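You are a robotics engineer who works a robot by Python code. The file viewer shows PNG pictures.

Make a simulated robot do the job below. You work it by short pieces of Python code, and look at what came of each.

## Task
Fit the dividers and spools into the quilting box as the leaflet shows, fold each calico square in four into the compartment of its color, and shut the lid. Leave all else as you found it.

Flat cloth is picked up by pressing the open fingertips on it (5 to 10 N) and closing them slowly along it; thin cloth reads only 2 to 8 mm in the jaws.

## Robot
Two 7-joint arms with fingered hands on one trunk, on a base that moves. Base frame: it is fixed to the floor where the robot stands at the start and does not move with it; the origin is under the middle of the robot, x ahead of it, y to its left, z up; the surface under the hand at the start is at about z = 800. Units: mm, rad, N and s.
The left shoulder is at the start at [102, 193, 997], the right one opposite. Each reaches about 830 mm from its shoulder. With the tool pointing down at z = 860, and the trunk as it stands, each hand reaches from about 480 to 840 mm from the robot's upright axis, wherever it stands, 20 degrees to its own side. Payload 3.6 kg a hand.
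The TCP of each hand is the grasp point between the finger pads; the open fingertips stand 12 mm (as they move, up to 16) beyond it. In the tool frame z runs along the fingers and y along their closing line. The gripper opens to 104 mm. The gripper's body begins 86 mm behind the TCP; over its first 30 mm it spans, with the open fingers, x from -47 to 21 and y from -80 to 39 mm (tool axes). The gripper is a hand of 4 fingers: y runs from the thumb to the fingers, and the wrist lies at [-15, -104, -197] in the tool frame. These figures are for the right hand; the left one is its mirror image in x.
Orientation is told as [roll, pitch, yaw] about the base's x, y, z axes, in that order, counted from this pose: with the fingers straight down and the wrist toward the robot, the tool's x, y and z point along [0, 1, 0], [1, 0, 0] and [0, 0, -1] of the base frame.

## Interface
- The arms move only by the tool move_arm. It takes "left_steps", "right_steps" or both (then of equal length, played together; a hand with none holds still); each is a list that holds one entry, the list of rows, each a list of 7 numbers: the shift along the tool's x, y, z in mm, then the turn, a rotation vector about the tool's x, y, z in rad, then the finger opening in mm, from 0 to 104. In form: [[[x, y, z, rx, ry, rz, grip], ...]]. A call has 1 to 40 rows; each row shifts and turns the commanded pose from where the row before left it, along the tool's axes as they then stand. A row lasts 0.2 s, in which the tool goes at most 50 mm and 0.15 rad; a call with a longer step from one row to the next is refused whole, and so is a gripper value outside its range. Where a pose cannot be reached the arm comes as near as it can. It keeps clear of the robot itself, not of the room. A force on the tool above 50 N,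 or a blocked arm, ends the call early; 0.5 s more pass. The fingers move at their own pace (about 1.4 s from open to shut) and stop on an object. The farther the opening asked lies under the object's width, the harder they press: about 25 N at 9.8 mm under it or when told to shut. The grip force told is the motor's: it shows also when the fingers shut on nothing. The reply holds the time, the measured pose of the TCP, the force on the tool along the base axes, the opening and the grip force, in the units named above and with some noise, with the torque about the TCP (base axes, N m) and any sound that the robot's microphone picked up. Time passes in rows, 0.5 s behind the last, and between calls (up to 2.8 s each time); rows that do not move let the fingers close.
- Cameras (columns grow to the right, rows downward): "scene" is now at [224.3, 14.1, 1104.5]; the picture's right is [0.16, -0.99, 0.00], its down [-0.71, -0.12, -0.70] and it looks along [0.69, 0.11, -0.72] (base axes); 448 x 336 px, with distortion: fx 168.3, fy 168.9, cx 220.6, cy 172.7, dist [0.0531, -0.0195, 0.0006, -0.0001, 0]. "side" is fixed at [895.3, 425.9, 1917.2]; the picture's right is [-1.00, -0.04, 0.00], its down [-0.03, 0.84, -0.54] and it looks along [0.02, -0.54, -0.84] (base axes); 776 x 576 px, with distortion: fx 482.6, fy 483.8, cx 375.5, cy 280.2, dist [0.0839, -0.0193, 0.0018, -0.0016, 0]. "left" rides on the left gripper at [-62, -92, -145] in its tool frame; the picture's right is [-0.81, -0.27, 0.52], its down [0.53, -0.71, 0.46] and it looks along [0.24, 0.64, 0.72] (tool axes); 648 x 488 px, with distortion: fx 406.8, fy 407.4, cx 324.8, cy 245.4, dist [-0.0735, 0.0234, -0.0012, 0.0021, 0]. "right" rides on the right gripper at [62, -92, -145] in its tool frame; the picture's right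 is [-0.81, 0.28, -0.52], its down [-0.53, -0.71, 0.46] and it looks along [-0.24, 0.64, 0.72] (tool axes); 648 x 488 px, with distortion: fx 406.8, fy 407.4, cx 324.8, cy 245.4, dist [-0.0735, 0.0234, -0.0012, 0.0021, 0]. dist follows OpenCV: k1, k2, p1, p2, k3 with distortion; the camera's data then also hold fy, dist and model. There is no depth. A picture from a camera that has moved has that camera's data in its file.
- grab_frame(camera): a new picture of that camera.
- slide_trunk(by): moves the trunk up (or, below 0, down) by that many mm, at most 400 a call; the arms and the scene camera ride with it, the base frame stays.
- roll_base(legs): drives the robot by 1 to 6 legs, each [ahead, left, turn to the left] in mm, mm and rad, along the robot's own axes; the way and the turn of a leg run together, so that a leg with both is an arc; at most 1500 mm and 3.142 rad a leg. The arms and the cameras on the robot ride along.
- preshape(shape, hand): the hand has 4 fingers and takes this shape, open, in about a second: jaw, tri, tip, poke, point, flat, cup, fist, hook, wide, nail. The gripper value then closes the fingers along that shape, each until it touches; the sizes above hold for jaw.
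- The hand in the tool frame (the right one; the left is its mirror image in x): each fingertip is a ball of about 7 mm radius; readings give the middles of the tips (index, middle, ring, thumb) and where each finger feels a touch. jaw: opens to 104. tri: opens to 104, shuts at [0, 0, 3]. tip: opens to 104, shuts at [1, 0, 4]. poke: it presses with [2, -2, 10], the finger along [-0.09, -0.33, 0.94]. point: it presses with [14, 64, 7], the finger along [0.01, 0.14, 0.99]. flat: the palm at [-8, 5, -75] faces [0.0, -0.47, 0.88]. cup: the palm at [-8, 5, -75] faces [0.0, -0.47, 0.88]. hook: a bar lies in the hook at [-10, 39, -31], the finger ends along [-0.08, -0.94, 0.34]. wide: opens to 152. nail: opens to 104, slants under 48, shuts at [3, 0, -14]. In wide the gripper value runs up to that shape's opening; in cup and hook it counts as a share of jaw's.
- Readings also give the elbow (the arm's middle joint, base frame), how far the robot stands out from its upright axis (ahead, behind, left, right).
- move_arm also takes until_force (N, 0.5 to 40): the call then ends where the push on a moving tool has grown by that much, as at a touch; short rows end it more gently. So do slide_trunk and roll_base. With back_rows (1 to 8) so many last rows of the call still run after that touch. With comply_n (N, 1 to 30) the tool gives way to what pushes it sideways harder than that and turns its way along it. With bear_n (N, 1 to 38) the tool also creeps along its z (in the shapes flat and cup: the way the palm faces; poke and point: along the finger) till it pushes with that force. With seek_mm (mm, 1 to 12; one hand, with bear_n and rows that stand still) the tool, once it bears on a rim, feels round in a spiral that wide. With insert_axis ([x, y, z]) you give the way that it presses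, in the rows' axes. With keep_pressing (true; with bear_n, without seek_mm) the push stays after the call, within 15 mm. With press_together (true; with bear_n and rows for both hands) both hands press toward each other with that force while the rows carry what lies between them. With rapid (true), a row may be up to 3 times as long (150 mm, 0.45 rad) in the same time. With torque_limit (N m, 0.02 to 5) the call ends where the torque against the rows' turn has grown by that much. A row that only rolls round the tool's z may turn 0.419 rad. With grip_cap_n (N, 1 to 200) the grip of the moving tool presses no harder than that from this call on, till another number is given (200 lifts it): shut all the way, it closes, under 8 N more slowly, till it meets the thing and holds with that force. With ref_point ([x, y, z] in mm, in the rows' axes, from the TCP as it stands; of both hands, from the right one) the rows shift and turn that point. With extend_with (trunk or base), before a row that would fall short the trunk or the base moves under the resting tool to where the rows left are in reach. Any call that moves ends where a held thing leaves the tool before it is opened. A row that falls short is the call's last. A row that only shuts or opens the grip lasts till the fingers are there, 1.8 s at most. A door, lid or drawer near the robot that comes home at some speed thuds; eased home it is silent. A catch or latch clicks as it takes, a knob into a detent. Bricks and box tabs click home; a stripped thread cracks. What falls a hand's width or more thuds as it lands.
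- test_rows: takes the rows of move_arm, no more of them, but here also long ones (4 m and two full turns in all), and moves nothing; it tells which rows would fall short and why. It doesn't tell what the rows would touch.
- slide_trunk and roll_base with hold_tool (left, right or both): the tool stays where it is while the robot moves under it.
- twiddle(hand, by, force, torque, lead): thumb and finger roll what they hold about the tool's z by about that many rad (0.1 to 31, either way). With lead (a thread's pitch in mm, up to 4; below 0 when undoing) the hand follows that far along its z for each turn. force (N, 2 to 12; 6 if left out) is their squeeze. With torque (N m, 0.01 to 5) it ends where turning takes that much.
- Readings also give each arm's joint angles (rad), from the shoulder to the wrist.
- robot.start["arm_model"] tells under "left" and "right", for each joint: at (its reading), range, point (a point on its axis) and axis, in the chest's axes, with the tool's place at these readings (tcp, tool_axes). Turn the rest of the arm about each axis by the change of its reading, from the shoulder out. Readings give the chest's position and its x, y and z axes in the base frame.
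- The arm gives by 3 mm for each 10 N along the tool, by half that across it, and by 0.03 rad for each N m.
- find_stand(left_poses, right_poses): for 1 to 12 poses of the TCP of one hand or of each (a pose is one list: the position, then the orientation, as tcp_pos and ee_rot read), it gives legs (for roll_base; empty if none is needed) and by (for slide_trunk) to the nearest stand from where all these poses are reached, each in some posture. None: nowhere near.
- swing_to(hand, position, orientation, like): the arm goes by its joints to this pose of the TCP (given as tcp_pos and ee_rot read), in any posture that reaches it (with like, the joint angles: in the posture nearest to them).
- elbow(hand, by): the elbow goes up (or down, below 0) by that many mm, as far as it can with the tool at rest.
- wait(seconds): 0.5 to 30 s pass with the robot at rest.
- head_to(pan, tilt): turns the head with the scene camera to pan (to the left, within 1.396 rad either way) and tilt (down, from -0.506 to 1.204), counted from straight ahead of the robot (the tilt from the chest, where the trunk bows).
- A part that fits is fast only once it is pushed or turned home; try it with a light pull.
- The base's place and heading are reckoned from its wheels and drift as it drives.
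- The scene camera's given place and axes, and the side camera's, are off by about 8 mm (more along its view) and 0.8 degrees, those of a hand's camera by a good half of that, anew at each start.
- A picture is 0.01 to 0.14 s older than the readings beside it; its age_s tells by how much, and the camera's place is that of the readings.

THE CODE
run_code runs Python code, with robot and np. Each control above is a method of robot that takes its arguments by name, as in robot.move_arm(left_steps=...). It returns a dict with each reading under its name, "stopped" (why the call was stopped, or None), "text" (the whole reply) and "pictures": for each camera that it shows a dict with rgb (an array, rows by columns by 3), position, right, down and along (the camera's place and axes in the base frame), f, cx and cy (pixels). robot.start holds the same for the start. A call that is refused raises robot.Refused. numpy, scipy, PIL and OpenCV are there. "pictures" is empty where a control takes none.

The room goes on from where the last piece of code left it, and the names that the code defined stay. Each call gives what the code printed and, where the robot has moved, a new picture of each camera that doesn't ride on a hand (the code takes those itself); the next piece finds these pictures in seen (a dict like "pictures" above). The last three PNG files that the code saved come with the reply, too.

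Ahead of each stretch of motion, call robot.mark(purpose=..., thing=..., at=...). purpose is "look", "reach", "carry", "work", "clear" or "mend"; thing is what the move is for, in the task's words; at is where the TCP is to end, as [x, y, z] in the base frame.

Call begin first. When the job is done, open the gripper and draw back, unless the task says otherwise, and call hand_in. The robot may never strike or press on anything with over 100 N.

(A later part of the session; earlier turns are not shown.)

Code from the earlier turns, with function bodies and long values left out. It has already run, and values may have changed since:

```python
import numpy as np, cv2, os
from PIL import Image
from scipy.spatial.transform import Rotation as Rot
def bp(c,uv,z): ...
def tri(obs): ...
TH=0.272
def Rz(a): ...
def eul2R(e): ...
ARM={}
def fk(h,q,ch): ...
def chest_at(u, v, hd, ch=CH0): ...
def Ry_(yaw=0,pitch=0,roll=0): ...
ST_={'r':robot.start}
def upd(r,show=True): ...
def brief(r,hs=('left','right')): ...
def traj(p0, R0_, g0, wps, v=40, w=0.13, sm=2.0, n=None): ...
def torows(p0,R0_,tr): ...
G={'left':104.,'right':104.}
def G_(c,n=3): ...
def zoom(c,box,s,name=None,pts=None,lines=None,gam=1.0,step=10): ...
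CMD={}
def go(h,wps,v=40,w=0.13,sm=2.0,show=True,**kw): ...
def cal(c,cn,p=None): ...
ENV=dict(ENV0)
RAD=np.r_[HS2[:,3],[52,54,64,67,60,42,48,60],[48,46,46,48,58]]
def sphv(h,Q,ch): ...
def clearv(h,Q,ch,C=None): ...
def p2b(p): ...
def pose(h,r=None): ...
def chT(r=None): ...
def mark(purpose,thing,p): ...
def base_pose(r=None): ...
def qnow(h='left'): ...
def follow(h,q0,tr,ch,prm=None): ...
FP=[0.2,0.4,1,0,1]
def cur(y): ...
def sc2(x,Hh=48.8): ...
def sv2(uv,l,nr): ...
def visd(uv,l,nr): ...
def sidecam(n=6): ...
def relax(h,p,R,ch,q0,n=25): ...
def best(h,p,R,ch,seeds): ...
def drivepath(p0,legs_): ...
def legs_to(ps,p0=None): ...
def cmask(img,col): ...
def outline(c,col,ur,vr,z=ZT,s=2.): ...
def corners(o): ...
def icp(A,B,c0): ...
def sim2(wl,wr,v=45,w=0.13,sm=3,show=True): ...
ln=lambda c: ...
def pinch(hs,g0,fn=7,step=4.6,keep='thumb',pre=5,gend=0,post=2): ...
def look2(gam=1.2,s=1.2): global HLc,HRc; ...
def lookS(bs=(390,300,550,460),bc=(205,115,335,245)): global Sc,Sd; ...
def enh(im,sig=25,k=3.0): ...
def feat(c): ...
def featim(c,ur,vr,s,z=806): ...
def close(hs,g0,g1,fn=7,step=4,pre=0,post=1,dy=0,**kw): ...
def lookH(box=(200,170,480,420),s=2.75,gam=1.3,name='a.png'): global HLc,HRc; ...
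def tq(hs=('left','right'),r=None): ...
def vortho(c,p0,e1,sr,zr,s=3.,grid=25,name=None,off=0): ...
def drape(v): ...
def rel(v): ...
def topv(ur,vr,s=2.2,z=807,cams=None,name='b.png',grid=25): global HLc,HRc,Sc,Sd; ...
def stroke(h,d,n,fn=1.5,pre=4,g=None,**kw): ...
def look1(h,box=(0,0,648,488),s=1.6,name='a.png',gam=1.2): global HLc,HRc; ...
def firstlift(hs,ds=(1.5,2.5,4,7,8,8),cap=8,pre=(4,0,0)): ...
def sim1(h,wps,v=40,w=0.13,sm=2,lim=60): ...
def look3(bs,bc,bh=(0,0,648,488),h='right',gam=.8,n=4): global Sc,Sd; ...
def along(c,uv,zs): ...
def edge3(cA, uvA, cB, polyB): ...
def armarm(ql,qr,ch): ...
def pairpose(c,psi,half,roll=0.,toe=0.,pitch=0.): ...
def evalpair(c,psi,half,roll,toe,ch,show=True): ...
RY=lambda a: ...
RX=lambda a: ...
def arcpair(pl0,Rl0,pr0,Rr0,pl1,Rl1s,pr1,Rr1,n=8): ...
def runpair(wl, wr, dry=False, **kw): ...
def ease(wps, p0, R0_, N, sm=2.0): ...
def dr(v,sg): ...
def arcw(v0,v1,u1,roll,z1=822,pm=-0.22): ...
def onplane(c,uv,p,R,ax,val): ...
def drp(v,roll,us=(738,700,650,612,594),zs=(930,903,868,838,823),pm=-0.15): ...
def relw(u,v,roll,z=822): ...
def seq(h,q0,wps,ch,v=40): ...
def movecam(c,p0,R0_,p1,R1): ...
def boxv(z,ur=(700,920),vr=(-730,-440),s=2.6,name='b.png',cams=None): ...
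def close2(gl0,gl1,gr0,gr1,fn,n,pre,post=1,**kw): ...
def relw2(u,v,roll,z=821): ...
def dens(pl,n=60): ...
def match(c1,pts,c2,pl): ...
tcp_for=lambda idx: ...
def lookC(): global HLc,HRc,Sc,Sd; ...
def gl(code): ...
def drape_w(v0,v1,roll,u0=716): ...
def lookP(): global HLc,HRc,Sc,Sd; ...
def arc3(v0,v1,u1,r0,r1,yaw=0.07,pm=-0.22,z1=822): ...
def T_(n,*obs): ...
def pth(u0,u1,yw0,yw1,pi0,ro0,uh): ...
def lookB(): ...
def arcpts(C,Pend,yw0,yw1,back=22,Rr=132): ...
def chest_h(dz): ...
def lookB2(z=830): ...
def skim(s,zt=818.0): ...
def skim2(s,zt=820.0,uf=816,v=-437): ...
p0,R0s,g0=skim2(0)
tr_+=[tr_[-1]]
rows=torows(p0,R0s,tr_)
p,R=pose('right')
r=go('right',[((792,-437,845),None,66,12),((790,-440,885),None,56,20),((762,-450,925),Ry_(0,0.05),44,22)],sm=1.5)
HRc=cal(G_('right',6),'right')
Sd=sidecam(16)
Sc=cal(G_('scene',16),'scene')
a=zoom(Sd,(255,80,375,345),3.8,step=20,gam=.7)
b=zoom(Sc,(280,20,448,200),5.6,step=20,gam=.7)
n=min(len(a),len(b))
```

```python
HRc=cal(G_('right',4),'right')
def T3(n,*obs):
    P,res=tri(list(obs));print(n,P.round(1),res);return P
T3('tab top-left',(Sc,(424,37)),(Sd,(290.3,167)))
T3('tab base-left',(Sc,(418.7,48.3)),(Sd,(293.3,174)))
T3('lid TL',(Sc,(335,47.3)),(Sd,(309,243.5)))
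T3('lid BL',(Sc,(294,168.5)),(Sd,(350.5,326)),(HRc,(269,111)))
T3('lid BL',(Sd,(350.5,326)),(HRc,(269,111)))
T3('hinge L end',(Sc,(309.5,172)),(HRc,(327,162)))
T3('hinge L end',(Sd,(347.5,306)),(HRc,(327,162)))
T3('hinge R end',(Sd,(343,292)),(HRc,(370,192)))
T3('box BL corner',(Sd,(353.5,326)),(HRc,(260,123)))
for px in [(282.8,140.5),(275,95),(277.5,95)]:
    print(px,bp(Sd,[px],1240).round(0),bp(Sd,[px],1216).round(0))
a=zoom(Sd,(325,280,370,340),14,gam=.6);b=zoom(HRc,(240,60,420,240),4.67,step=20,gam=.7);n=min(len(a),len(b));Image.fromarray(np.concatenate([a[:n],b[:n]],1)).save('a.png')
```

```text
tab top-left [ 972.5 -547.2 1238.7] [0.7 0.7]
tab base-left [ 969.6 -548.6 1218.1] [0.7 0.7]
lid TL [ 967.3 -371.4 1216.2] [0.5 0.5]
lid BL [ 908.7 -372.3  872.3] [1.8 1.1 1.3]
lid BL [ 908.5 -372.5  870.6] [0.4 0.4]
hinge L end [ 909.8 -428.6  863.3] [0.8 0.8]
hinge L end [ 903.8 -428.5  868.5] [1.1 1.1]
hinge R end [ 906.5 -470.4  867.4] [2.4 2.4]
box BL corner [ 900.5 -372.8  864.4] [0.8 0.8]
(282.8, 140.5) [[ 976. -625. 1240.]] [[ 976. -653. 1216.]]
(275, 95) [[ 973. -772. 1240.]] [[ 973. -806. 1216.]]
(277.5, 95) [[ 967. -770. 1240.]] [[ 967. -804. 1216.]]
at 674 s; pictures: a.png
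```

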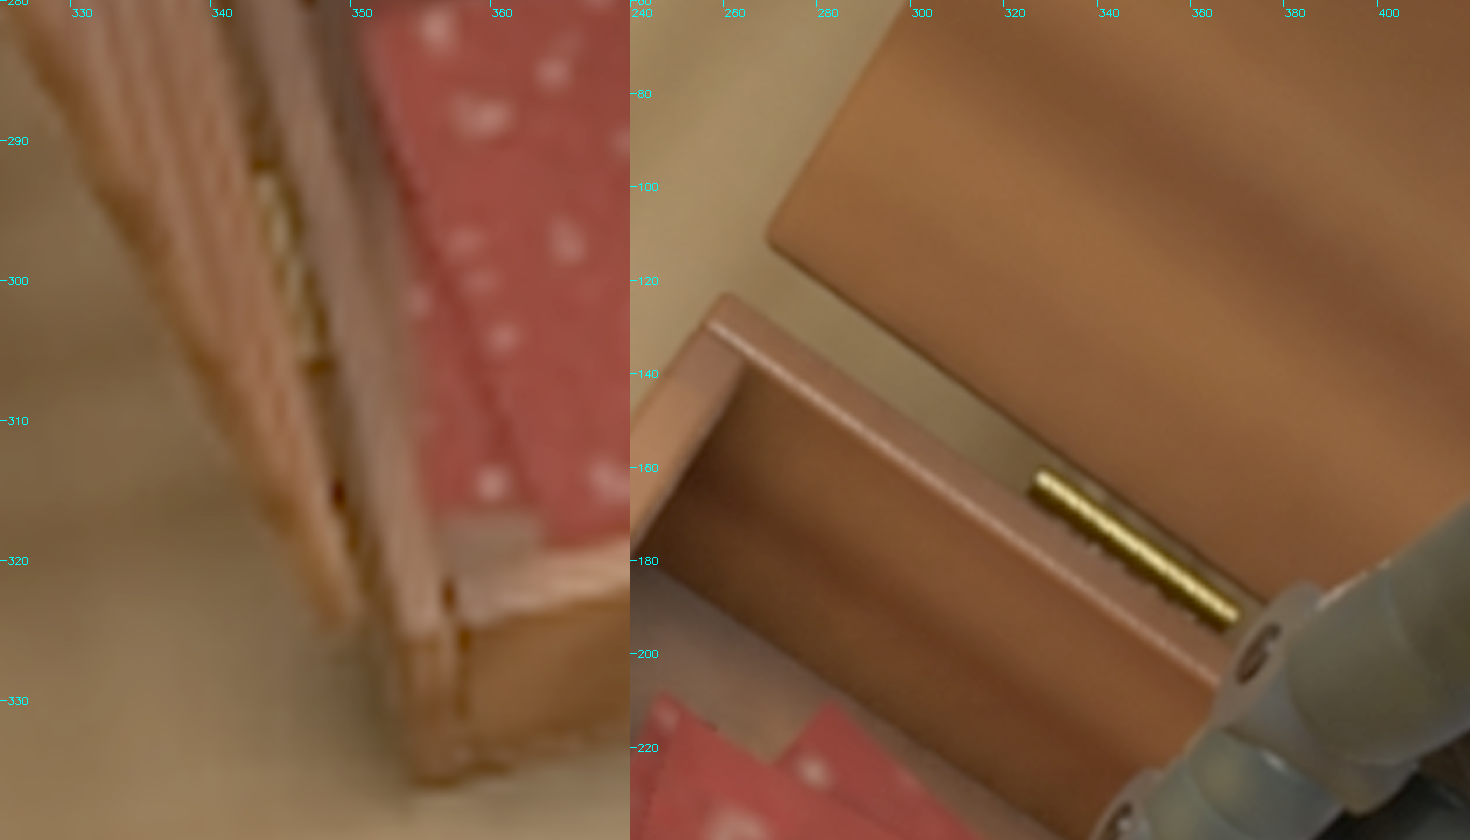

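```python
HU,HZ=905.5,867.;A0=0.184;A1=A0-1.739
def lidR(th,rho): return Ry_(0,th,0)@Rot.from_rotvec([0,rho,0]).as_matrix()
def lidpose(f,th0,th1,rho0,rho1,r0=358,r1=362,v=-580):
    a=A0+(A1-A0)*f;r_=r0+(r1-r0)*f;R_=lidR(th0+(th1-th0)*f,rho0+(rho1-rho0)*f)
    mid=np.array([HU+r_*np.sin(a),v,HZ+r_*np.cos(a)]);return (mid-R_[:,2]*3.5,R_)
q0=qnow('right');ch=chT();lid_env=ENV.pop('lid')
for th0,th1,rho0,rho1 in [(-0.3,-1.1,0,0),(-0.3,-1.3,0,0),(-0.3,-1.2,0.3,0.3),(-0.3,-1.2,-0.3,-0.3),(-0.3,-1.2,0,0.6),(-0.3,-1.2,0,-0.6),(-0.1,-1.2,0,-0.9),(-0.1,-1.2,0,0.9)]:
    P0,R0l=lidpose(0,th0,th1,rho0,rho1)
    pre=[((800,-520,1130),lidR(th0*.7,rho0*.7)),((900,-575,1275),R0l),(P0+[-5,0,35],R0l),(P0,R0l)]
    Q,e,mc=seq('right',q0,pre,ch);Q2,e2,mc2=seq('right',Q[-1],[lidpose(f,th0,th1,rho0,rho1) for f in np.linspace(0,1,13)[1:]],ch)
    print((th0,th1,rho0,rho1),'pre',e,mc,Q[-1].round(2),'| arc',e2,mc2,Q2[-1].round(2),'z dir',lidR(th1,rho1)[:,2].round(2))
ENV['lid']=lid_env
print(np.array(robot.start['arm_model']['right']['range']).round(2))
```

```text
(-0.3, -1.1, 0, 0) pre 29 {'marg': 0.02} [ 2.58  0.84 -1.94  0.94 -1.43  0.88 -2.98] | arc 72 {'marg': 0.0} [ 2.19  2.49 -2.42  2.1  -2.61 -0.63 -2.73] z dir [ 0.89  0.   -0.45]
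(-0.3, -1.3, 0, 0) pre 29 {'marg': 0.02} [ 2.58  0.84 -1.94  0.94 -1.43  0.88 -2.98] | arc 112 {'marg': 0.02} [ 2.04  2.45 -2.36  2.16 -2.38 -0.77 -2.93] z dir [ 0.96  0.   -0.27]
(-0.3, -1.2, 0.3, 0.3) pre 112 {'marg': 0.06} [ 1.94  0.89 -0.77  1.13 -1.9   1.16 -2.89] | arc 270 {'marg': 0.0} [-0.63  0.79  0.24  1.73 -2.61 -1.14 -2.78] z dir [ 0.89  0.3  -0.35]
(-0.3, -1.2, -0.3, -0.3) pre 0 {'marg': 0.14} [ 2.5   0.79 -1.77  1.09 -1.92  1.03 -2.81] | arc 179 {'marg': 0.02} [ 2.22  2.42 -1.94  2.45 -2.36  0.19 -2.76] z dir [ 0.89 -0.3  -0.35]
(-0.3, -1.2, 0, 0.6) pre 29 {'marg': 0.02} [ 2.58  0.84 -1.94  0.94 -1.43  0.88 -2.98] | arc 158 {'marg': 0.0} [ 0.27  1.44 -1.24  1.51 -2.1  -1.75 -2.92] z dir [ 0.77  0.56 -0.3 ]
(-0.3, -1.2, 0, -0.6) pre 29 {'marg': 0.02} [ 2.58  0.84 -1.94  0.94 -1.43  0.88 -2.98] | arc 203 {'marg': 0.08} [ 2.62  2.38 -2.05  2.44 -2.37  0.62 -2.88] z dir [ 0.77 -0.56 -0.3 ]
(-0.1, -1.2, 0, -0.9) pre 71 {'marg': 0.04} [ 2.54  0.73 -1.53  0.84 -1.69  1.34 -2.96] | arc 223 {'marg': 0.06} [ 1.45  1.99 -1.1   2.42 -2.49  1.09 -1.95] z dir [ 0.58 -0.78 -0.23]
(-0.1, -1.2, 0, 0.9) pre 71 {'marg': 0.04} [ 2.54  0.73 -1.53  0.84 -1.69  1.34 -2.96] | arc 272 {'marg': 0.0} [ 2.38  2.28 -1.6   2.51 -1.31  0.64 -2.94] z dir [ 0.58  0.78 -0.23]
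[[-1.15  2.97]
 [-0.4   2.57]
 [-2.57  2.57]
 [ 0.03  2.51]
 [-2.86  2.86]
 [-2.01  2.01]
 [-3.    3.  ]]
at 674 s; pictures: none, as the robot has not moved
```

```python
import inspect
from PIL import Image
a=robot.grab_frame(camera='side');b=robot.grab_frame(camera='scene')
print(type(a),list(a.keys()) if isinstance(a,dict) else a)
def getrgb(x,c):
    return x['pictures'][c]['rgb'] if 'pictures' in x else x['rgb']
Image.fromarray(getrgb(a,'side')).resize((1552,1152),Image.LANCZOS).save('s1.png')
Image.fromarray(getrgb(b,'scene')).resize((1344,1008),Image.LANCZOS).save('s2.png')
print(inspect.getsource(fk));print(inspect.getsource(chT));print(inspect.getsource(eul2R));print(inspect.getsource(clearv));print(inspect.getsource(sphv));print(RAD)
```

```text
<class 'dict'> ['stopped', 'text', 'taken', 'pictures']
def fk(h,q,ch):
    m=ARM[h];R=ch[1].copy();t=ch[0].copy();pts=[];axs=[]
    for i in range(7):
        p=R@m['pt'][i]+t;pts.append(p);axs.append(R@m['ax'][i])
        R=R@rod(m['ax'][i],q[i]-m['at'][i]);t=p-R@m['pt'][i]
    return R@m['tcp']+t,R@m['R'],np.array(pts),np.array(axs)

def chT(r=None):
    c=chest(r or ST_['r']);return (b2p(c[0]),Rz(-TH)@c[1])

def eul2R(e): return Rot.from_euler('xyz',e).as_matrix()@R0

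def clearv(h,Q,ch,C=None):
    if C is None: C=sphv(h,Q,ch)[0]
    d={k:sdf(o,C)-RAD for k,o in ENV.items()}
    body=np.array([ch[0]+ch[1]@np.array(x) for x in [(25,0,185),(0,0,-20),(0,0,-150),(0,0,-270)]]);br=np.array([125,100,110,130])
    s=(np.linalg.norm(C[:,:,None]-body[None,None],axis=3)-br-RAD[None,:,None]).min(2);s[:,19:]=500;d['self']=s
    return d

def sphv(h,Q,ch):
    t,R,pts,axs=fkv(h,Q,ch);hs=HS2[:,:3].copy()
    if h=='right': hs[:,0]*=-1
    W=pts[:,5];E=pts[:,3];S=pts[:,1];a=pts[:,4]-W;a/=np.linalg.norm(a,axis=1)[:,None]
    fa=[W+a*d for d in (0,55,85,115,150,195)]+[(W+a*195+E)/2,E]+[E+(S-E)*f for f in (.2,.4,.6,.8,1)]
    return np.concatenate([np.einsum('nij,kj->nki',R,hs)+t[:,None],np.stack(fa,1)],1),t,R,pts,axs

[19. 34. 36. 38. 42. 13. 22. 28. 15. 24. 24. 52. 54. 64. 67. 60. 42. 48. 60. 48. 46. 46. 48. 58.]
at 674 s; pictures: s1.png, s2.png
```

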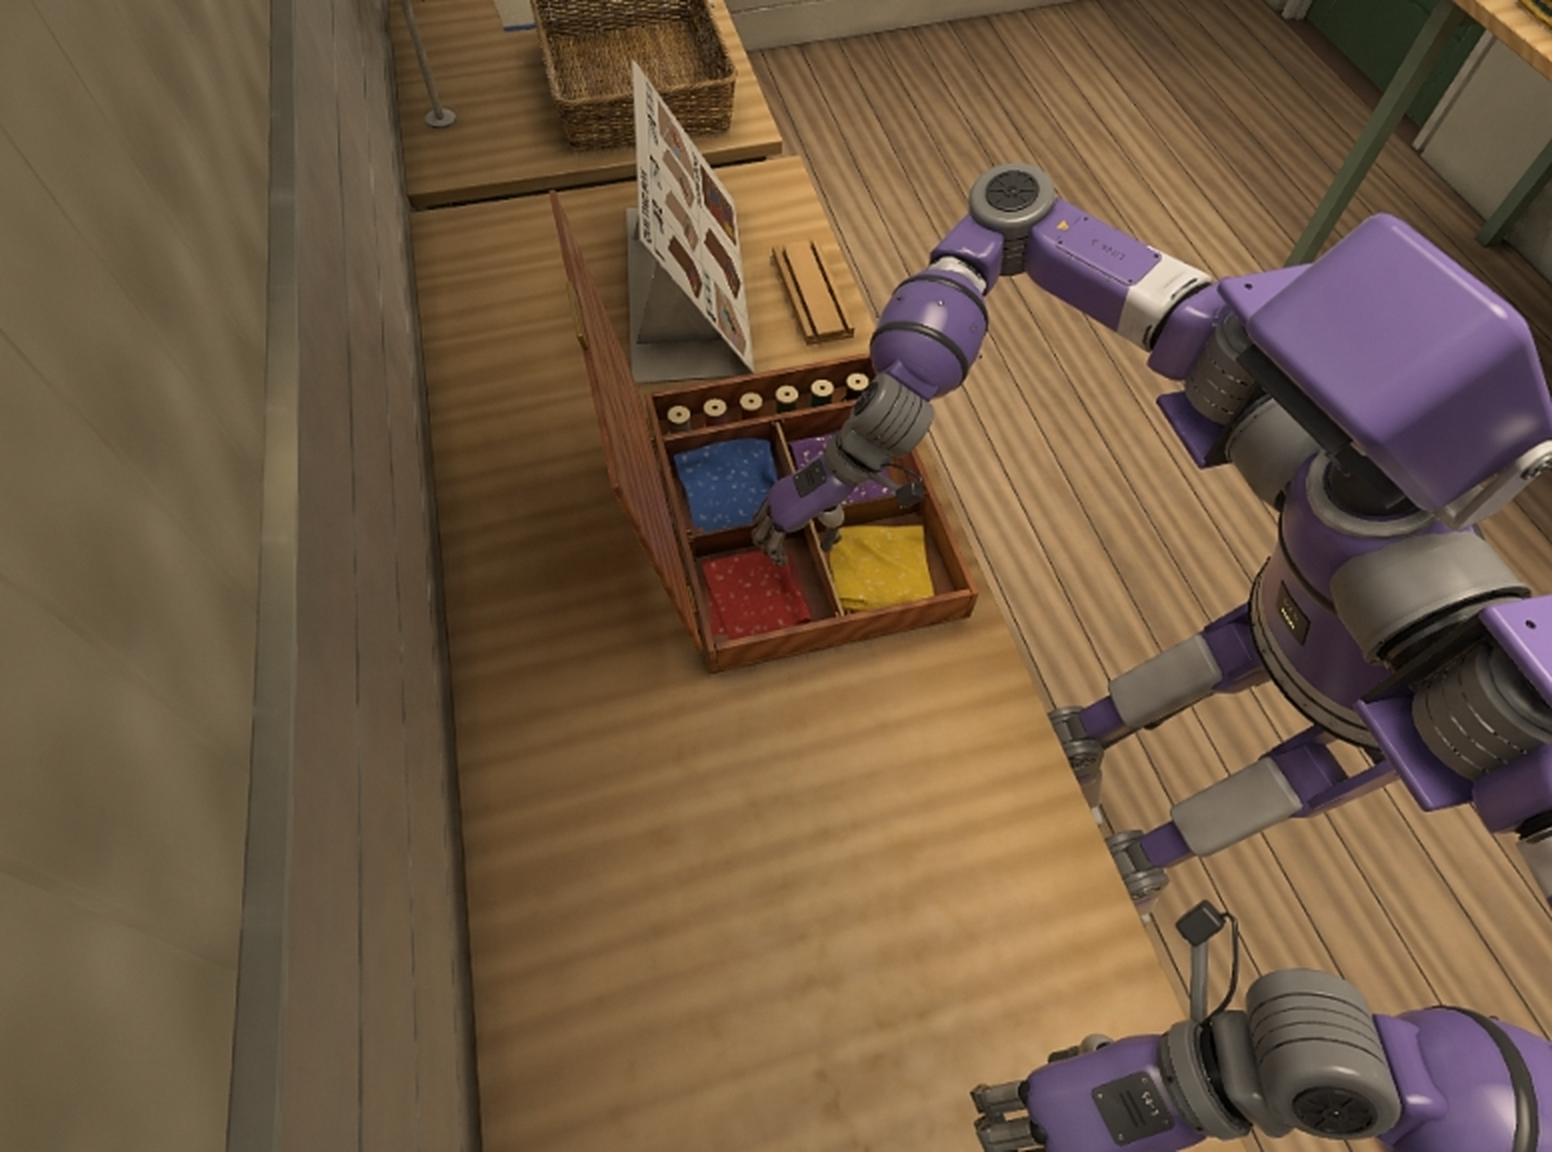

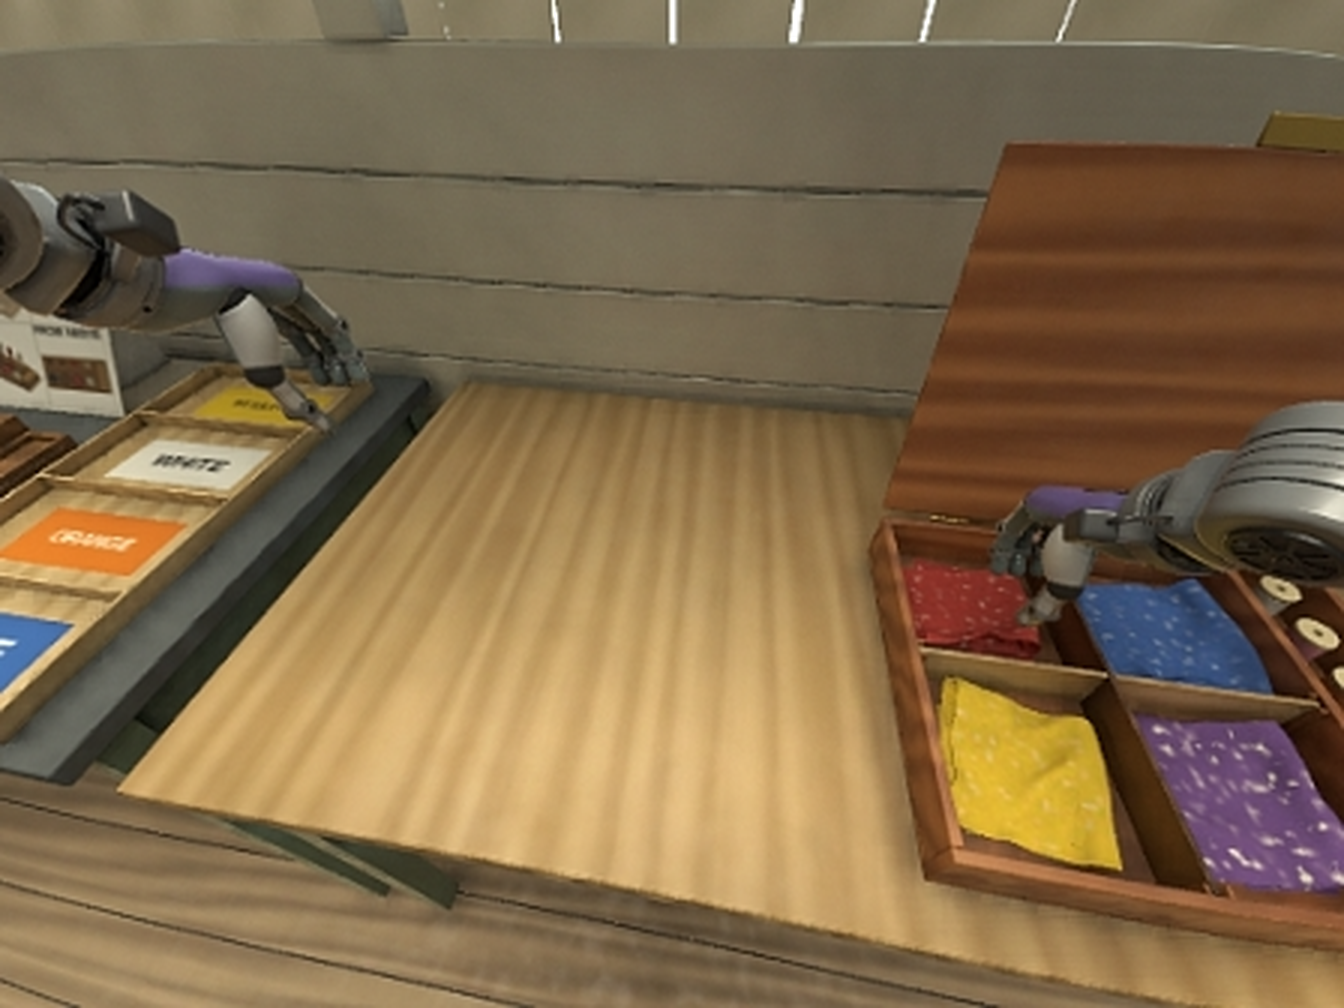

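```python
import itertools,time
LIDENV=ENV.pop('lid')
chN=chT();u0,v0,h0=base_pose();print(u0,v0,h0)
chrel=(Rz(-h0)@(chN[0]-np.array([u0,v0,0])),Rz(-h0)@chN[1]);print(chrel[0])
def lidsim(h,q0,bu,bv,hd,th0,th1,rho0,rho1,ch_=None,vv=-587):
    ch=chest_at(bu,bv,hd,ch_ or chrel)
    p0,R_=lidpose(0,th0,th1,rho0,rho1,v=vv)
    pre=p0-R_[:,2]*50
    pa,Ra=fk(h,q0,ch)[:2]
    t1=traj(pa,Ra,0,[(pre,R_,0),(p0,R_,0)],v=60,w=.2,sm=1);t1+=t1[-1:]*2
    Q1,e1=follow(h,q0,t1,ch)
    t2=[(*lidpose(f,th0,th1,rho0,rho1,v=vv),0) for f in np.linspace(0,1,21)[1:]]
    Q2,e2=follow(h,Q1[-1],t2,ch)
    m=ARM[h];mg=np.minimum(Q2-m['lo'],m['hi']-Q2).min();dq=np.abs(np.diff(Q2,axis=0)).max()
    d=clearv(h,Q2,ch)
    e1=np.linalg.norm(fk(h,Q1[-1],ch)[0]-p0)
    return e1,e2,mg,dq,d['self'].min(),d['table'][:,11:].min(),Q1,Q2
qR=qnow('right');qRn=qR.copy();qRn[4]+=np.pi;qRn[5]*=-1;qRn[6]+=np.pi
print(fk('right',qR,chN)[0],fk('right',qRn,chN)[0])
t=time.time();res=[]
for br,q0 in (('flip',qR),('nat',qRn)):
  for bu,bv,hd in itertools.product((200,255,320),(-196,-330,-450,-580),(0,-0.35)):
    for th1,rho in itertools.product((-0.8,-1.1),(-0.5,0,0.5)):
        o=lidsim('right',q0,bu,bv,hd,-0.3,th1,rho*0.5,rho)
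        res.append((br,bu,bv,hd,th1,rho,*[round(float(x),2) for x in o[:6]],o[7][-1].round(1)))
print(time.time()-t)
for r_ in res:
    if r_[6]<3 and r_[7]<5: print(r_)
```

```text
255.0621766372861 -196.01741143014246 0.0066464807444786
[  50.24    -0.854 1197.1  ]
[ 761.574 -450.863  924.065] [ 761.712 -450.838  924.237]
44.66824960708618
('nat', 255, -196, 0, -0.8, 0.5, 0.0, 0.09, 0.0, 0.29, 203.68, 138.18, array([ 2.6,  2.6, -2.5,  1.8,  2.8, -0.8, -1.7]))
at 674 s; pictures: none, as the robot has not moved
```

```python
for r_ in sorted(res,key=lambda r:r[6]+r[7])[:25]: print(r_)
o=lidsim('right',qRn,255,-450,0,-0.3,-1.0,0,0);print(o[:6]);print(o[6].round(2));print(o[7].round(2))
print(ARM['left']['lo'],ARM['left']['hi'],FP)
qL=qnow('left')
o=lidsim('left',qL,255,-600,0,-0.3,-1.0,0,0);print(o[:6]);print(o[6].round(2));print(o[7].round(2))
```

```text
('nat', 255, -196, 0, -0.8, 0.5, 0.0, 0.09, 0.0, 0.29, 203.68, 138.18, array([ 2.6,  2.6, -2.5,  1.8,  2.8, -0.8, -1.7]))
('nat', 255, -330, -0.35, -1.1, 0.5, 0.05, 14.6, 0.01, 0.69, 111.29, 115.16, array([ 1.1,  1.2, -1.9,  2. , -2. , -1.1,  3. ]))
('nat', 255, -196, -0.35, -0.8, 0, 16.46, 0.64, 0.01, 0.57, 145.22, 169.6, array([ 1.7,  1.5, -2.3,  2.2, -1.5, -0.9,  2.5]))
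('nat', 255, -196, -0.35, -1.1, 0, 16.46, 0.65, 0.03, 0.42, 150.81, 146.55, array([ 1.4,  1.3, -2.2,  2. , -1.7, -1.4,  2.7]))
('nat', 255, -330, -0.35, -0.8, 0.5, 0.05, 18.63, 0.03, 0.82, 105.17, 138.14, array([ 1.5,  1.3, -2.2,  2.2, -1.8, -0.8,  3. ]))
('nat', 255, -196, 0, -1.1, 0, 0.0, 20.32, 0.01, 2.44, 221.5, 146.48, array([ 1.2,  1.5, -2.3,  2. , -1.6, -1.8,  2.7]))
('nat', 255, -196, 0, -0.8, 0, 0.0, 21.54, 0.02, 1.57, 216.17, 187.19, array([ 2.1,  2.5, -2.5,  2.2,  0.9,  0.4, -0. ]))
('nat', 200, -196, 0, -1.1, 0, 8.48, 13.44, 0.03, 2.03, 218.22, 146.53, array([ 1.3,  1.5, -2.3,  2. , -1.5, -1.6,  2.7]))
('nat', 200, -196, 0, -0.8, 0, 8.48, 19.55, 0.01, 0.54, 208.67, 184.41, array([ 2.5,  2.6, -2.5,  2.2,  0. ,  0.1,  0.8]))
('nat', 255, -196, 0, -1.1, 0.5, 0.0, 32.83, 0.0, 0.36, 193.78, 117.75, array([ 2.7,  2.6, -2.5,  1.6,  2.8, -1.1, -1.8]))
('flip', 200, -580, 0, -0.8, 0, 0.04, 42.4, 0.0, 0.27, -32.61, 182.53, array([ 2.2, -0.4, -2.5,  2.3, -2.4,  2. , -0.1]))
('nat', 255, -196, -0.35, -1.1, -0.5, 5.11, 39.66, 0.01, 0.34, 136.42, 129.31, array([ 1.3,  1.1, -2.1,  2.1, -1.3, -1.8,  2. ]))
('nat', 320, -196, -0.35, -0.8, 0.5, 0.0, 45.39, 0.04, 0.25, 200.3, 182.01, array([ 2.7,  2.3, -2.5,  2. ,  2.6, -0.8, -1.4]))
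('nat', 200, -196, 0, -1.1, -0.5, 0.0, 47.18, 0.03, 0.39, 192.37, 129.32, array([ 1. ,  1.3, -2. ,  2.1, -1.2, -2. ,  2.1]))
('nat', 200, -580, 0, -0.8, 0, 0.04, 47.63, 0.01, 0.27, -21.75, 176.56, array([ 2.2, -0.3, -2.5,  2.3,  0.6, -2. ,  2.9]))
('nat', 320, -196, 0, -0.8, 0.5, 0.0, 48.79, 0.02, 0.5, 208.05, 115.52, array([ 2.6,  2.5, -2.3,  1.8,  2.5, -1. , -1.4]))
('nat', 320, -196, 0, -1.1, 0, 0.0, 49.16, 0.02, 1.94, 193.96, 146.47, array([ 0.9,  1.5, -2.3,  1.9,  1.4,  2. , -0.5]))
('nat', 255, -330, 0, -0.8, 0.5, 0.0, 51.04, 0.01, 0.54, 145.86, 174.76, array([ 2.3,  2.6, -2.5,  2.3,  2.8, -0.5, -1.7]))
('flip', 255, -196, 0, -0.8, 0, 35.95, 15.99, 0.02, 0.33, 216.17, 177.46, array([ 2.2,  2.5, -2.5,  2.2, -2.5, -0.4, -2.9]))
('flip', 200, -450, 0, -0.8, -0.5, 0.0, 52.61, 0.0, 0.26, -15.83, 188.75, array([ 2.3, -0.4, -2.5,  2.4, -1.9,  2. , -0.1]))
('nat', 255, -580, -0.35, -0.8, 0.5, 3.63, 50.11, 0.0, 0.29, -30.13, 110.83, array([ 1.4,  0.4, -2.3,  2.3, -1.1, -1.5,  2.1]))
('flip', 320, -196, 0, -0.8, 0, 0.0, 53.92, 0.0, 1.06, 199.25, 184.15, array([ 2. ,  2.5, -2.5,  2.2, -2.4, -0.6, -3. ]))
('flip', 200, -196, 0, -0.8, 0, 30.44, 24.7, 0.0, 0.23, 207.75, 190.52, array([ 2.5,  2.6, -2.5,  2.2, -2.7, -0.1, -2.8]))
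('nat', 200, -196, 0, -0.8, -0.5, 0.0, 55.59, 0.04, 0.44, 191.05, 152.32, array([ 1.4,  1.5, -2.3,  2.3, -1. , -1.7,  2. ]))
('nat', 255, -196, -0.35, -0.8, -0.5, 5.11, 50.69, 0.0, 0.36, 129.49, 152.31, array([ 1.5,  1.3, -2.2,  2.3, -1.1, -1.5,  1.8]))
(np.float64(5.084229945850415e-13), np.float64(155.6373500711538), np.float64(0.04823119944995158), np.float64(0.5814249188759173), np.float64(-10.968366295589448), np.float64(211.6323297842285))
[[ 2.09  1.16 -1.77  2.05  0.98 -1.08  1.08]
 [ 2.17  1.09 -1.72  2.    1.04 -1.14  1.06]
 [ 2.24  1.   -1.68  1.92  1.1  -1.18  1.04]
 [ 2.3   0.91 -1.64  1.82  1.14 -1.22  1.  ]
 [ 2.35  0.81 -1.6   1.68  1.17 -1.24  0.95]
 [ 2.41  0.7  -1.57  1.52  1.2  -1.24  0.89]
 [ 2.45  0.57 -1.55  1.32  1.21 -1.24  0.81]
 [ 2.45  0.49 -1.55  1.2   1.2  -1.19  0.77]
 [ 2.4   0.5  -1.56  1.21  1.17 -1.15  0.8 ]
 [ 2.4   0.5  -1.56  1.21  1.17 -1.15  0.8 ]
 [ 2.4   0.5  -1.56  1.21  1.17 -1.15  0.8 ]]
[[ 2.43  0.6  -1.57  1.42  1.12 -1.19  0.92]
 [ 2.45  0.68 -1.57  1.61  1.07 -1.23  1.02]
 [ 2.47  0.75 -1.57  1.79  1.03 -1.28  1.12]
 [ 2.49  0.81 -1.56  1.95  0.99 -1.32  1.21]
 [ 2.5   0.87 -1.56  2.1   0.95 -1.37  1.29]
 [ 2.5   0.92 -1.56  2.25  0.9  -1.42  1.38]
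 [ 2.5   0.96 -1.56  2.39  0.86 -1.48  1.46]
 [ 2.51  0.97 -1.57  2.47  0.85 -1.53  1.51]
 [ 2.53  0.93 -1.6   2.47  0.87 -1.55  1.54]
 [ 2.57  0.88 -1.65  2.47  0.88 -1.57  1.6 ]
 [ 2.62  0.79 -1.75  2.47  0.88 -1.6   1.71]
 [ 2.67  0.63 -1.87  2.47  0.86 -1.66  1.89]
 [ 2.63  0.34 -2.01  2.47  0.83 -1.85  2.2 ]
 [ 2.73 -0.17 -2.31  2.47  0.96 -1.85  2.78]
 [ 2.67 -0.2  -2.35  2.47  0.92 -1.85  2.78]
 [ 2.62 -0.22 -2.37  2.47  0.9  -1.85  2.78]
 [ 2.58 -0.25 -2.37  2.47  0.9  -1.85  2.78]
 [ 2.54 -0.25 -2.37  2.47  0.89 -1.85  2.78]
 [ 2.5  -0.25 -2.37  2.47  0.88 -1.85  2.78]
 [ 2.47 -0.25 -2.37  2.47  0.87 -1.85  2.78]]
[-1.152 -0.401 -2.566  0.035 -2.862 -2.007 -3.002] [2.967 2.566 2.566 2.513 2.862 2.007 3.002] [0.2, 0.4, 1, 0, 1]
(np.float64(2.5421149729252077e-13), np.float64(100.97355865825854), np.float64(0.0025352999683616595), np.float64(0.2612742755720201), np.float64(-64.85374626434489), np.float64(199.07064623306007))
[[ 2.14  1.43 -1.45  2.05  1.23 -1.13  0.94]
 [ 2.18  1.27 -1.43  2.02  1.19 -1.22  1.01]
 [ 2.22  1.12 -1.42  1.96  1.16 -1.29  1.06]
 [ 2.26  0.95 -1.41  1.86  1.13 -1.34  1.08]
 [ 2.3   0.79 -1.42  1.74  1.11 -1.37  1.08]
 [ 2.34  0.63 -1.42  1.59  1.1  -1.38  1.05]
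 [ 2.38  0.46 -1.43  1.4   1.09 -1.37  1.  ]
 [ 2.41  0.28 -1.43  1.15  1.09 -1.34  0.91]
 [ 2.39  0.19 -1.45  1.02  1.06 -1.29  0.87]
 [ 2.35  0.19 -1.46  1.04  1.04 -1.25  0.9 ]
 [ 2.35  0.19 -1.46  1.04  1.04 -1.25  0.9 ]
 [ 2.35  0.19 -1.46  1.04  1.04 -1.25  0.9 ]]
[[ 2.37  0.28 -1.47  1.27  1.   -1.32  1.03]
 [ 2.39  0.35 -1.47  1.47  0.96 -1.38  1.15]
 [ 2.4   0.41 -1.47  1.65  0.93 -1.44  1.25]
 [ 2.41  0.45 -1.47  1.81  0.9  -1.51  1.35]
 [ 2.42  0.48 -1.47  1.96  0.88 -1.58  1.44]
 [ 2.43  0.5  -1.48  2.1   0.85 -1.65  1.54]
 [ 2.45  0.5  -1.52  2.23  0.84 -1.71  1.66]
 [ 2.5   0.49 -1.58  2.35  0.83 -1.77  1.79]
 [ 2.56  0.44 -1.66  2.47  0.83 -1.82  1.96]
 [ 2.65  0.31 -1.76  2.47  0.89 -1.85  2.12]
 [ 2.71  0.15 -1.84  2.47  0.96 -1.89  2.31]
 [ 2.73 -0.05 -1.91  2.47  1.02 -1.95  2.53]
 [ 2.74 -0.27 -1.99  2.47  1.11 -2.    2.79]
 [ 2.73 -0.4  -2.04  2.47  1.14 -2.    2.91]
 [ 2.67 -0.4  -2.09  2.47  1.09 -2.    2.91]
 [ 2.6  -0.4  -2.16  2.47  1.   -2.    2.91]
 [ 2.52 -0.4  -2.25  2.47  0.91 -2.    2.91]
 [ 2.45 -0.4  -2.34  2.47  0.8  -2.    2.91]
 [ 2.41 -0.4  -2.34  2.45  0.8  -2.    2.91]
 [ 2.36 -0.4  -2.34  2.41  0.81 -2.    2.91]]
at 674 s; pictures: none, as the robot has not moved
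```

```python
import os;print(os.cpu_count())
print(robot.find_stand(left_poses=[[*p2b([700,0,1900]),0,-1.5,TH]])) if False else None
for z in (1500,1650,1800,1950):
    try:
        o=robot.find_stand(left_poses=[[*[float(x) for x in p2b(np.array([700,0,z]))],0,-1.5,float(TH)]]);print(z,o.get('text') if isinstance(o,dict) else o)
    except Exception as e: print(z,e)
print(ST_['r']['text'])
rng=np.random.default_rng(0);t=time.time();resL=[]
while time.time()-t<50:
    bu,bv,hd=rng.uniform(200,380),rng.uniform(-480,-150),rng.uniform(-1.3,-0.3);th1=-1.1;r0_,r1_=rng.uniform(-0.9,0),rng.uniform(-1.0,-0.2)
    o=lidsim('left',qL,bu,bv,hd,-0.2,th1,r0_,r1_)
    resL.append((*np.round([bu,bv,hd,th1,r0_,r1_],2).tolist(),*[round(float(x),2) for x in o[:6]],o[7][-1].round(1)))
print(len(resL))
for r_ in sorted([r for r in resL if r[6]<3 and r[7]<3],key=lambda r:-r[8])[:25]: print(r_)
print(lidR(-1.1,-0.6).round(2))
```

```text
2
1500 legs: []
by: 0.0
1650 legs: []
by: 0.0
1800 legs: []
by: 100.0
1950 legs: [[150.0, 0.0, 0.0]]
by: 100.0
t: 674.2
left_tcp_pos: [675.2, 337.5, 1067.9]
left_ee_rot: [-0.202, -0.096, 0.486]
left_ft_force: [0.6, -0.1, -0.6]
left_wrist_torque: [-0.01, 0.0, -0.04]
left_width: 50.0
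left_finger_force: 0.0
left_shape: jaw
left_fingertips: [[-5.6, 32.0, 4.3], [10.8, 31.7, 3.5], [27.4, 33.0, 0.6], [0.6, -33.2, 2.5]]
left_joint angles: [2.121, 1.491, -1.461, 2.053, 1.258, -1.089, 0.895]
left_elbow: [262.9, 381.1, 1194.8]
right_tcp_pos: [845.1, -237.8, 924.1]
right_ee_rot: [0.005, 0.056, 0.279]
right_ft_force: [0.5, 0.1, 0.1]
right_wrist_torque: [0.01, 0.01, 0.02]
right_width: 44.0
right_finger_force: 0.0
right_shape: jaw
right_fingertips: [[6.3, 29.3, 4.0], [-11.1, 30.7, 3.5], [-26.7, 29.5, 0.8], [0.1, -29.7, 2.8]]
right_joint angles: [2.051, 1.192, -1.801, 2.068, -2.192, 1.045, -2.053]
right_elbow: [622.0, -528.6, 1184.7]
right joints allow a turn about the tool's z of: [5.411, -0.524]
trunk travel left (down, up): [-420.0, 116.0]
robot x, y, heading: [286.9, -133.2, 0.289]
stands out: [569.0, 260.0, 566.0, 541.0]
chest position: [335.3, -119.7, 1197.1]
chest axes: [[0.8579, 0.2549, -0.4461], [-0.2848, 0.9586, 0.0001], [0.4276, 0.127, 0.895]]
head pan, tilt: [0.161, 0.798]
stops so far: 1
411
(227.05, -331.39, -0.5, -1.1, -0.69, -0.96, 0.0, 0.28, 0.06, 0.19, 54.51, -4.1, array([ 1.1,  0.4, -2. ,  1.8, -1.4, -1.6,  2.3]))
(248.91, -293.3, -0.65, -1.1, -0.72, -0.97, 0.0, 0.82, 0.05, 0.39, 53.57, -14.36, array([ 1. ,  0.4, -1.8,  1.7, -1.5, -1.6,  2.2]))
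(229.46, -308.7, -0.34, -1.1, -0.79, -0.7, 0.0, 0.3, 0.05, 0.3, 46.91, 25.37, array([ 1.1,  0.1, -1.9,  1.6, -1.3, -1.7,  2.1]))
(232.65, -325.01, -0.31, -1.1, -0.89, -0.7, 0.0, 0.33, 0.03, 0.2, 45.35, 24.58, array([ 1.1,  0.1, -2. ,  1.7, -1.3, -1.7,  2.1]))
(206.04, -160.2, -0.74, -1.1, -0.83, -0.74, 0.01, 0.18, 0.02, 0.24, 119.42, 35.08, array([ 1.3, -0. , -1.9,  1.3, -0.8, -1.8,  2.3]))
[[ 0.5   0.45  0.74]
 [ 0.83  0.   -0.56]
 [-0.26  0.89 -0.37]]
at 674 s; pictures: scene, side
```

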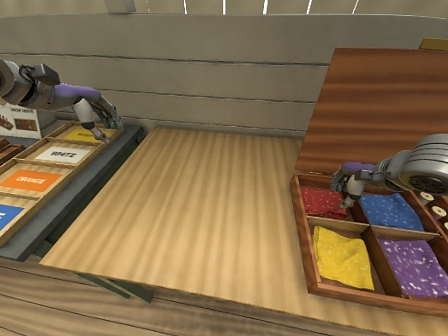

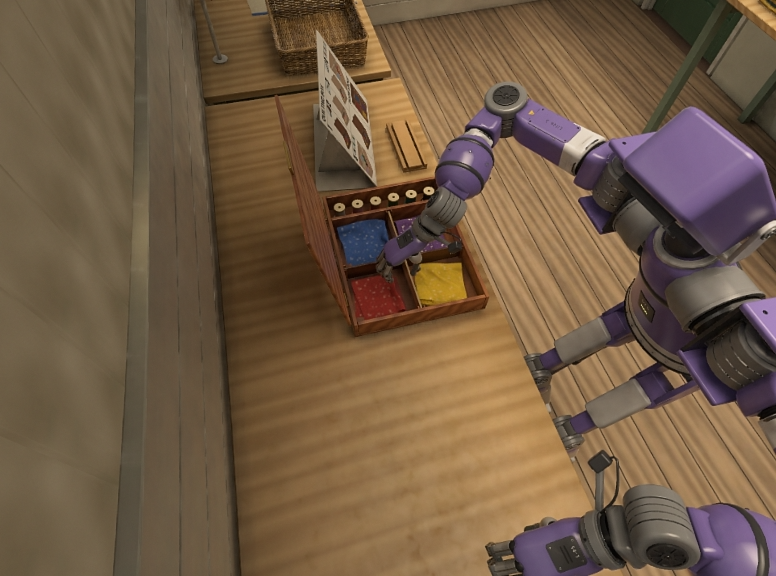

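```python
t=time.time();resR=[]
while time.time()-t<100:
    bu,bv,hd=rng.uniform(100,255),rng.uniform(-470,-196),rng.uniform(-0.35,0.1);th0=rng.uniform(-0.8,-0.4);th1=rng.uniform(-1.0,-0.7);r0_,r1_=rng.uniform(-0.4,0.2),rng.uniform(-0.4,0.4)
    o=lidsim('right',qR,bu,bv,hd,th0,th1,r0_,r1_)
    resR.append((*np.round([bu,bv,hd,th0,th1,r0_,r1_],2).tolist(),*[round(float(x),2) for x in o[:6]],o[7][0].round(1),o[7][-1].round(1)))
print(len(resR))
ok=[r for r in resR if r[7]<2 and r[8]<2];print(len(ok))
for r_ in sorted(ok,key=lambda r:-r[9])[:30]: print(r_)
```

```text
927
9
(222.63, -239.82, -0.3, -0.77, -0.88, -0.17, 0.28, 0.0, 0.84, 0.03, 1.14, 175.99, 151.11, array([ 2.2,  0.6, -1.6,  1.3, -2.5,  0.6, -2.2]), array([-0.2,  1. ,  0. ,  2. , -2.6, -0.4, -2.7]))
(205.5, -233.74, -0.29, -0.6, -0.84, -0.33, 0.19, 0.0, 0.4, 0.01, 1.04, 171.1, 160.65, array([ 2.3,  0.4, -1.6,  1. , -2.3,  0.7, -2.4]), array([-0.2,  0.9,  0. ,  2.1, -2.6, -0.2, -2.8]))
(229.44, -206.69, -0.31, -0.77, -0.99, -0.05, -0.08, 0.0, 0.42, 0.01, 0.87, 182.66, 155.43, array([ 2.2,  0.6, -1.6,  1.2, -2.3,  0.4, -2.4]), array([-0.2,  0.6,  0.1,  2.1, -2.8, -0.3, -3. ]))
(201.48, -199.82, -0.34, -0.74, -0.81, -0.34, 0.33, 0.0, 0.69, 0.01, 1.06, 179.13, 153.27, array([ 2.3,  0.4, -1.6,  1. , -2.5,  0.6, -2.3]), array([ 0.1,  1.2, -0.3,  1.9, -2.5, -0.4, -2.6]))
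(184.46, -201.02, -0.3, -0.72, -0.94, -0.34, 0.37, 0.01, 1.17, 0.01, 0.82, 172.55, 140.0, array([ 2.3,  0.4, -1.7,  0.9, -2.4,  0.5, -2.4]), array([ 0.1,  1.2, -0.3,  1.8, -2.6, -0.6, -2.6]))
(167.19, -273.19, -0.22, -0.71, -0.79, -0.37, 0.25, 0.0, 0.32, 0.01, 0.84, 165.6, 160.29, array([ 2.3,  0.3, -1.7,  1. , -2.5,  0.7, -2.2]), array([-0.1,  0.8,  0. ,  2.1, -2.6, -0. , -2.8]))
(153.38, -349.87, -0.17, -0.79, -0.93, 0.17, 0.33, 0.01, 0.16, 0.0, 0.44, 163.88, 144.52, array([ 2.3,  0.5, -1.7,  1. , -2.2,  0.3, -2.2]), array([-0.1,  0.7, -0.1,  2.1, -2.7, -0.1, -2.9]))
(133.86, -290.49, -0.12, -0.79, -0.91, -0.28, 0.15, 0.0, 0.2, 0.0, 0.69, 172.42, 156.82, array([ 2.3,  0.4, -1.8,  1. , -2.6,  0.6, -2. ]), array([-0.1,  0.6,  0.1,  2.1, -2.8, -0.1, -2.9]))
(195.84, -276.6, -0.24, -0.76, -0.78, -0.24, 0.37, 0.0, 0.85, 0.0, 1.31, 162.46, 152.06, array([ 2.3,  0.5, -1.7,  1.2, -2.5,  0.7, -2.1]), array([-0.2,  1. , -0. ,  2.1, -2.6, -0.2, -2.7]))
at 674 s; pictures: none, as the robot has not moved
```

```python
for q4 in (0.05,0.5,1,1.5,2,2.2,2.4,2.5):
    q=qR.copy();q[3]=q4;t_,R_,pts,axs=fk('right',q,chN);print(q4,np.linalg.norm(pts[5]-pts[1]).round(), pts[1].round(), (R_.T@(pts[5]-t_)).round())
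for f in np.linspace(0,1,6):
    for th in (-0.3,-0.7,-1.0):
        p,R_=lidpose(f,th,th,0,0,v=-587);print(round(f,1),th,p.round(),(p+R_@np.array([-15,-104,-197])).round(),end=' | ')
    print()
o=lidsim('right',qR,130,-400,0,-0.75,-0.8,0,0);print(o[:6]);print(o[7].round(2))
```

```text
0.05 601.0 [ 324. -389. 1188.] [ -15. -104. -197.]
0.5 596.0 [ 324. -389. 1188.] [ -15. -104. -197.]
1 555.0 [ 324. -389. 1188.] [ -15. -104. -197.]
1.5 479.0 [ 324. -389. 1188.] [ -15. -104. -197.]
2 374.0 [ 324. -389. 1188.] [ -15. -104. -197.]
2.2 325.0 [ 324. -389. 1188.] [ -15. -104. -197.]
2.4 273.0 [ 324. -389. 1188.] [ -15. -104. -197.]
2.5 246.0 [ 324. -389. 1188.] [ -15. -104. -197.]
0.0 -0.3 [ 970. -587. 1222.] [ 812. -602. 1380.] | 0.0 -0.7 [ 969. -587. 1222.] [ 762. -602. 1305.] | 0.0 -1.0 [ 968. -587. 1221.] [ 746. -602. 1240.] | 
0.2 -0.3 [ 846. -587. 1224.] [ 688. -602. 1382.] | 0.2 -0.7 [ 845. -587. 1224.] [ 638. -602. 1307.] | 0.2 -1.0 [ 844. -587. 1223.] [ 622. -602. 1242.] | 
0.4 -0.3 [ 728. -587. 1184.] [ 571. -602. 1341.] | 0.4 -0.7 [ 727. -587. 1183.] [ 521. -602. 1267.] | 0.4 -1.0 [ 727. -587. 1182.] [ 505. -602. 1201.] | 
0.6 -0.3 [ 631. -587. 1106.] [ 474. -602. 1263.] | 0.6 -0.7 [ 630. -587. 1105.] [ 424. -602. 1189.] | 0.6 -1.0 [ 630. -587. 1104.] [ 408. -602. 1123.] | 
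0.8 -0.3 [ 567. -587.  999.] [ 409. -602. 1156.] | 0.8 -0.7 [ 566. -587.  998.] [ 359. -602. 1082.] | 0.8 -1.0 [ 565. -587.  997.] [ 343. -602. 1016.] | 
1.0 -0.3 [ 543. -587.  876.] [ 385. -602. 1034.] | 1.0 -0.7 [ 541. -587.  875.] [ 335. -602.  959.] | 1.0 -1.0 [ 541. -587.  875.] [ 319. -602.  894.] | 
(np.float64(5.084229945850415e-13), np.float64(421.2280375770289), np.float64(0.022939310715287764), np.float64(1.5127808876389217), np.float64(122.10548718289664), np.float64(309.1554675156685))
[[ 2.24  0.55 -1.57  1.11 -2.5   0.67 -2.1 ]
 [ 2.26  0.65 -1.57  1.32 -2.56  0.76 -2.02]
 [ 2.27  0.73 -1.58  1.5  -2.59  0.84 -1.95]
 [ 2.28  0.81 -1.58  1.66 -2.62  0.92 -1.9 ]
 [ 2.29  0.88 -1.59  1.81 -2.65  0.99 -1.84]
 [ 2.29  0.95 -1.6   1.95 -2.68  1.05 -1.8 ]
 [ 2.29  1.01 -1.61  2.08 -2.71  1.11 -1.75]
 [ 2.27  1.06 -1.62  2.21 -2.76  1.16 -1.71]
 [ 2.25  1.11 -1.63  2.32 -2.81  1.22 -1.66]
 [ 2.12  1.16 -1.53  2.42 -2.84  1.28 -1.68]
 [ 1.15  1.21 -0.5   2.46 -2.84  1.4  -2.02]
 [-0.29  0.83  1.01  2.46 -2.84  1.49 -2.55]
 [-0.06  1.5   0.73  2.46 -2.19  0.79 -2.2 ]
 [-0.06  1.5   0.73  2.46 -2.19  0.83 -2.2 ]
 [-0.06  1.48  0.73  2.46 -2.19  0.86 -2.2 ]
 [-0.06  1.47  0.73  2.46 -2.19  0.86 -2.2 ]
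 [-0.06  1.45  0.73  2.46 -2.19  0.86 -2.2 ]
 [-0.06  1.45  0.73  2.46 -2.19  0.86 -2.2 ]
 [-0.06  1.45  0.73  2.46 -2.19  0.86 -2.2 ]
 [-0.06  1.45  0.73  2.46 -2.19  0.86 -2.2 ]]
at 674 s; pictures: none, as the robot has not moved
```

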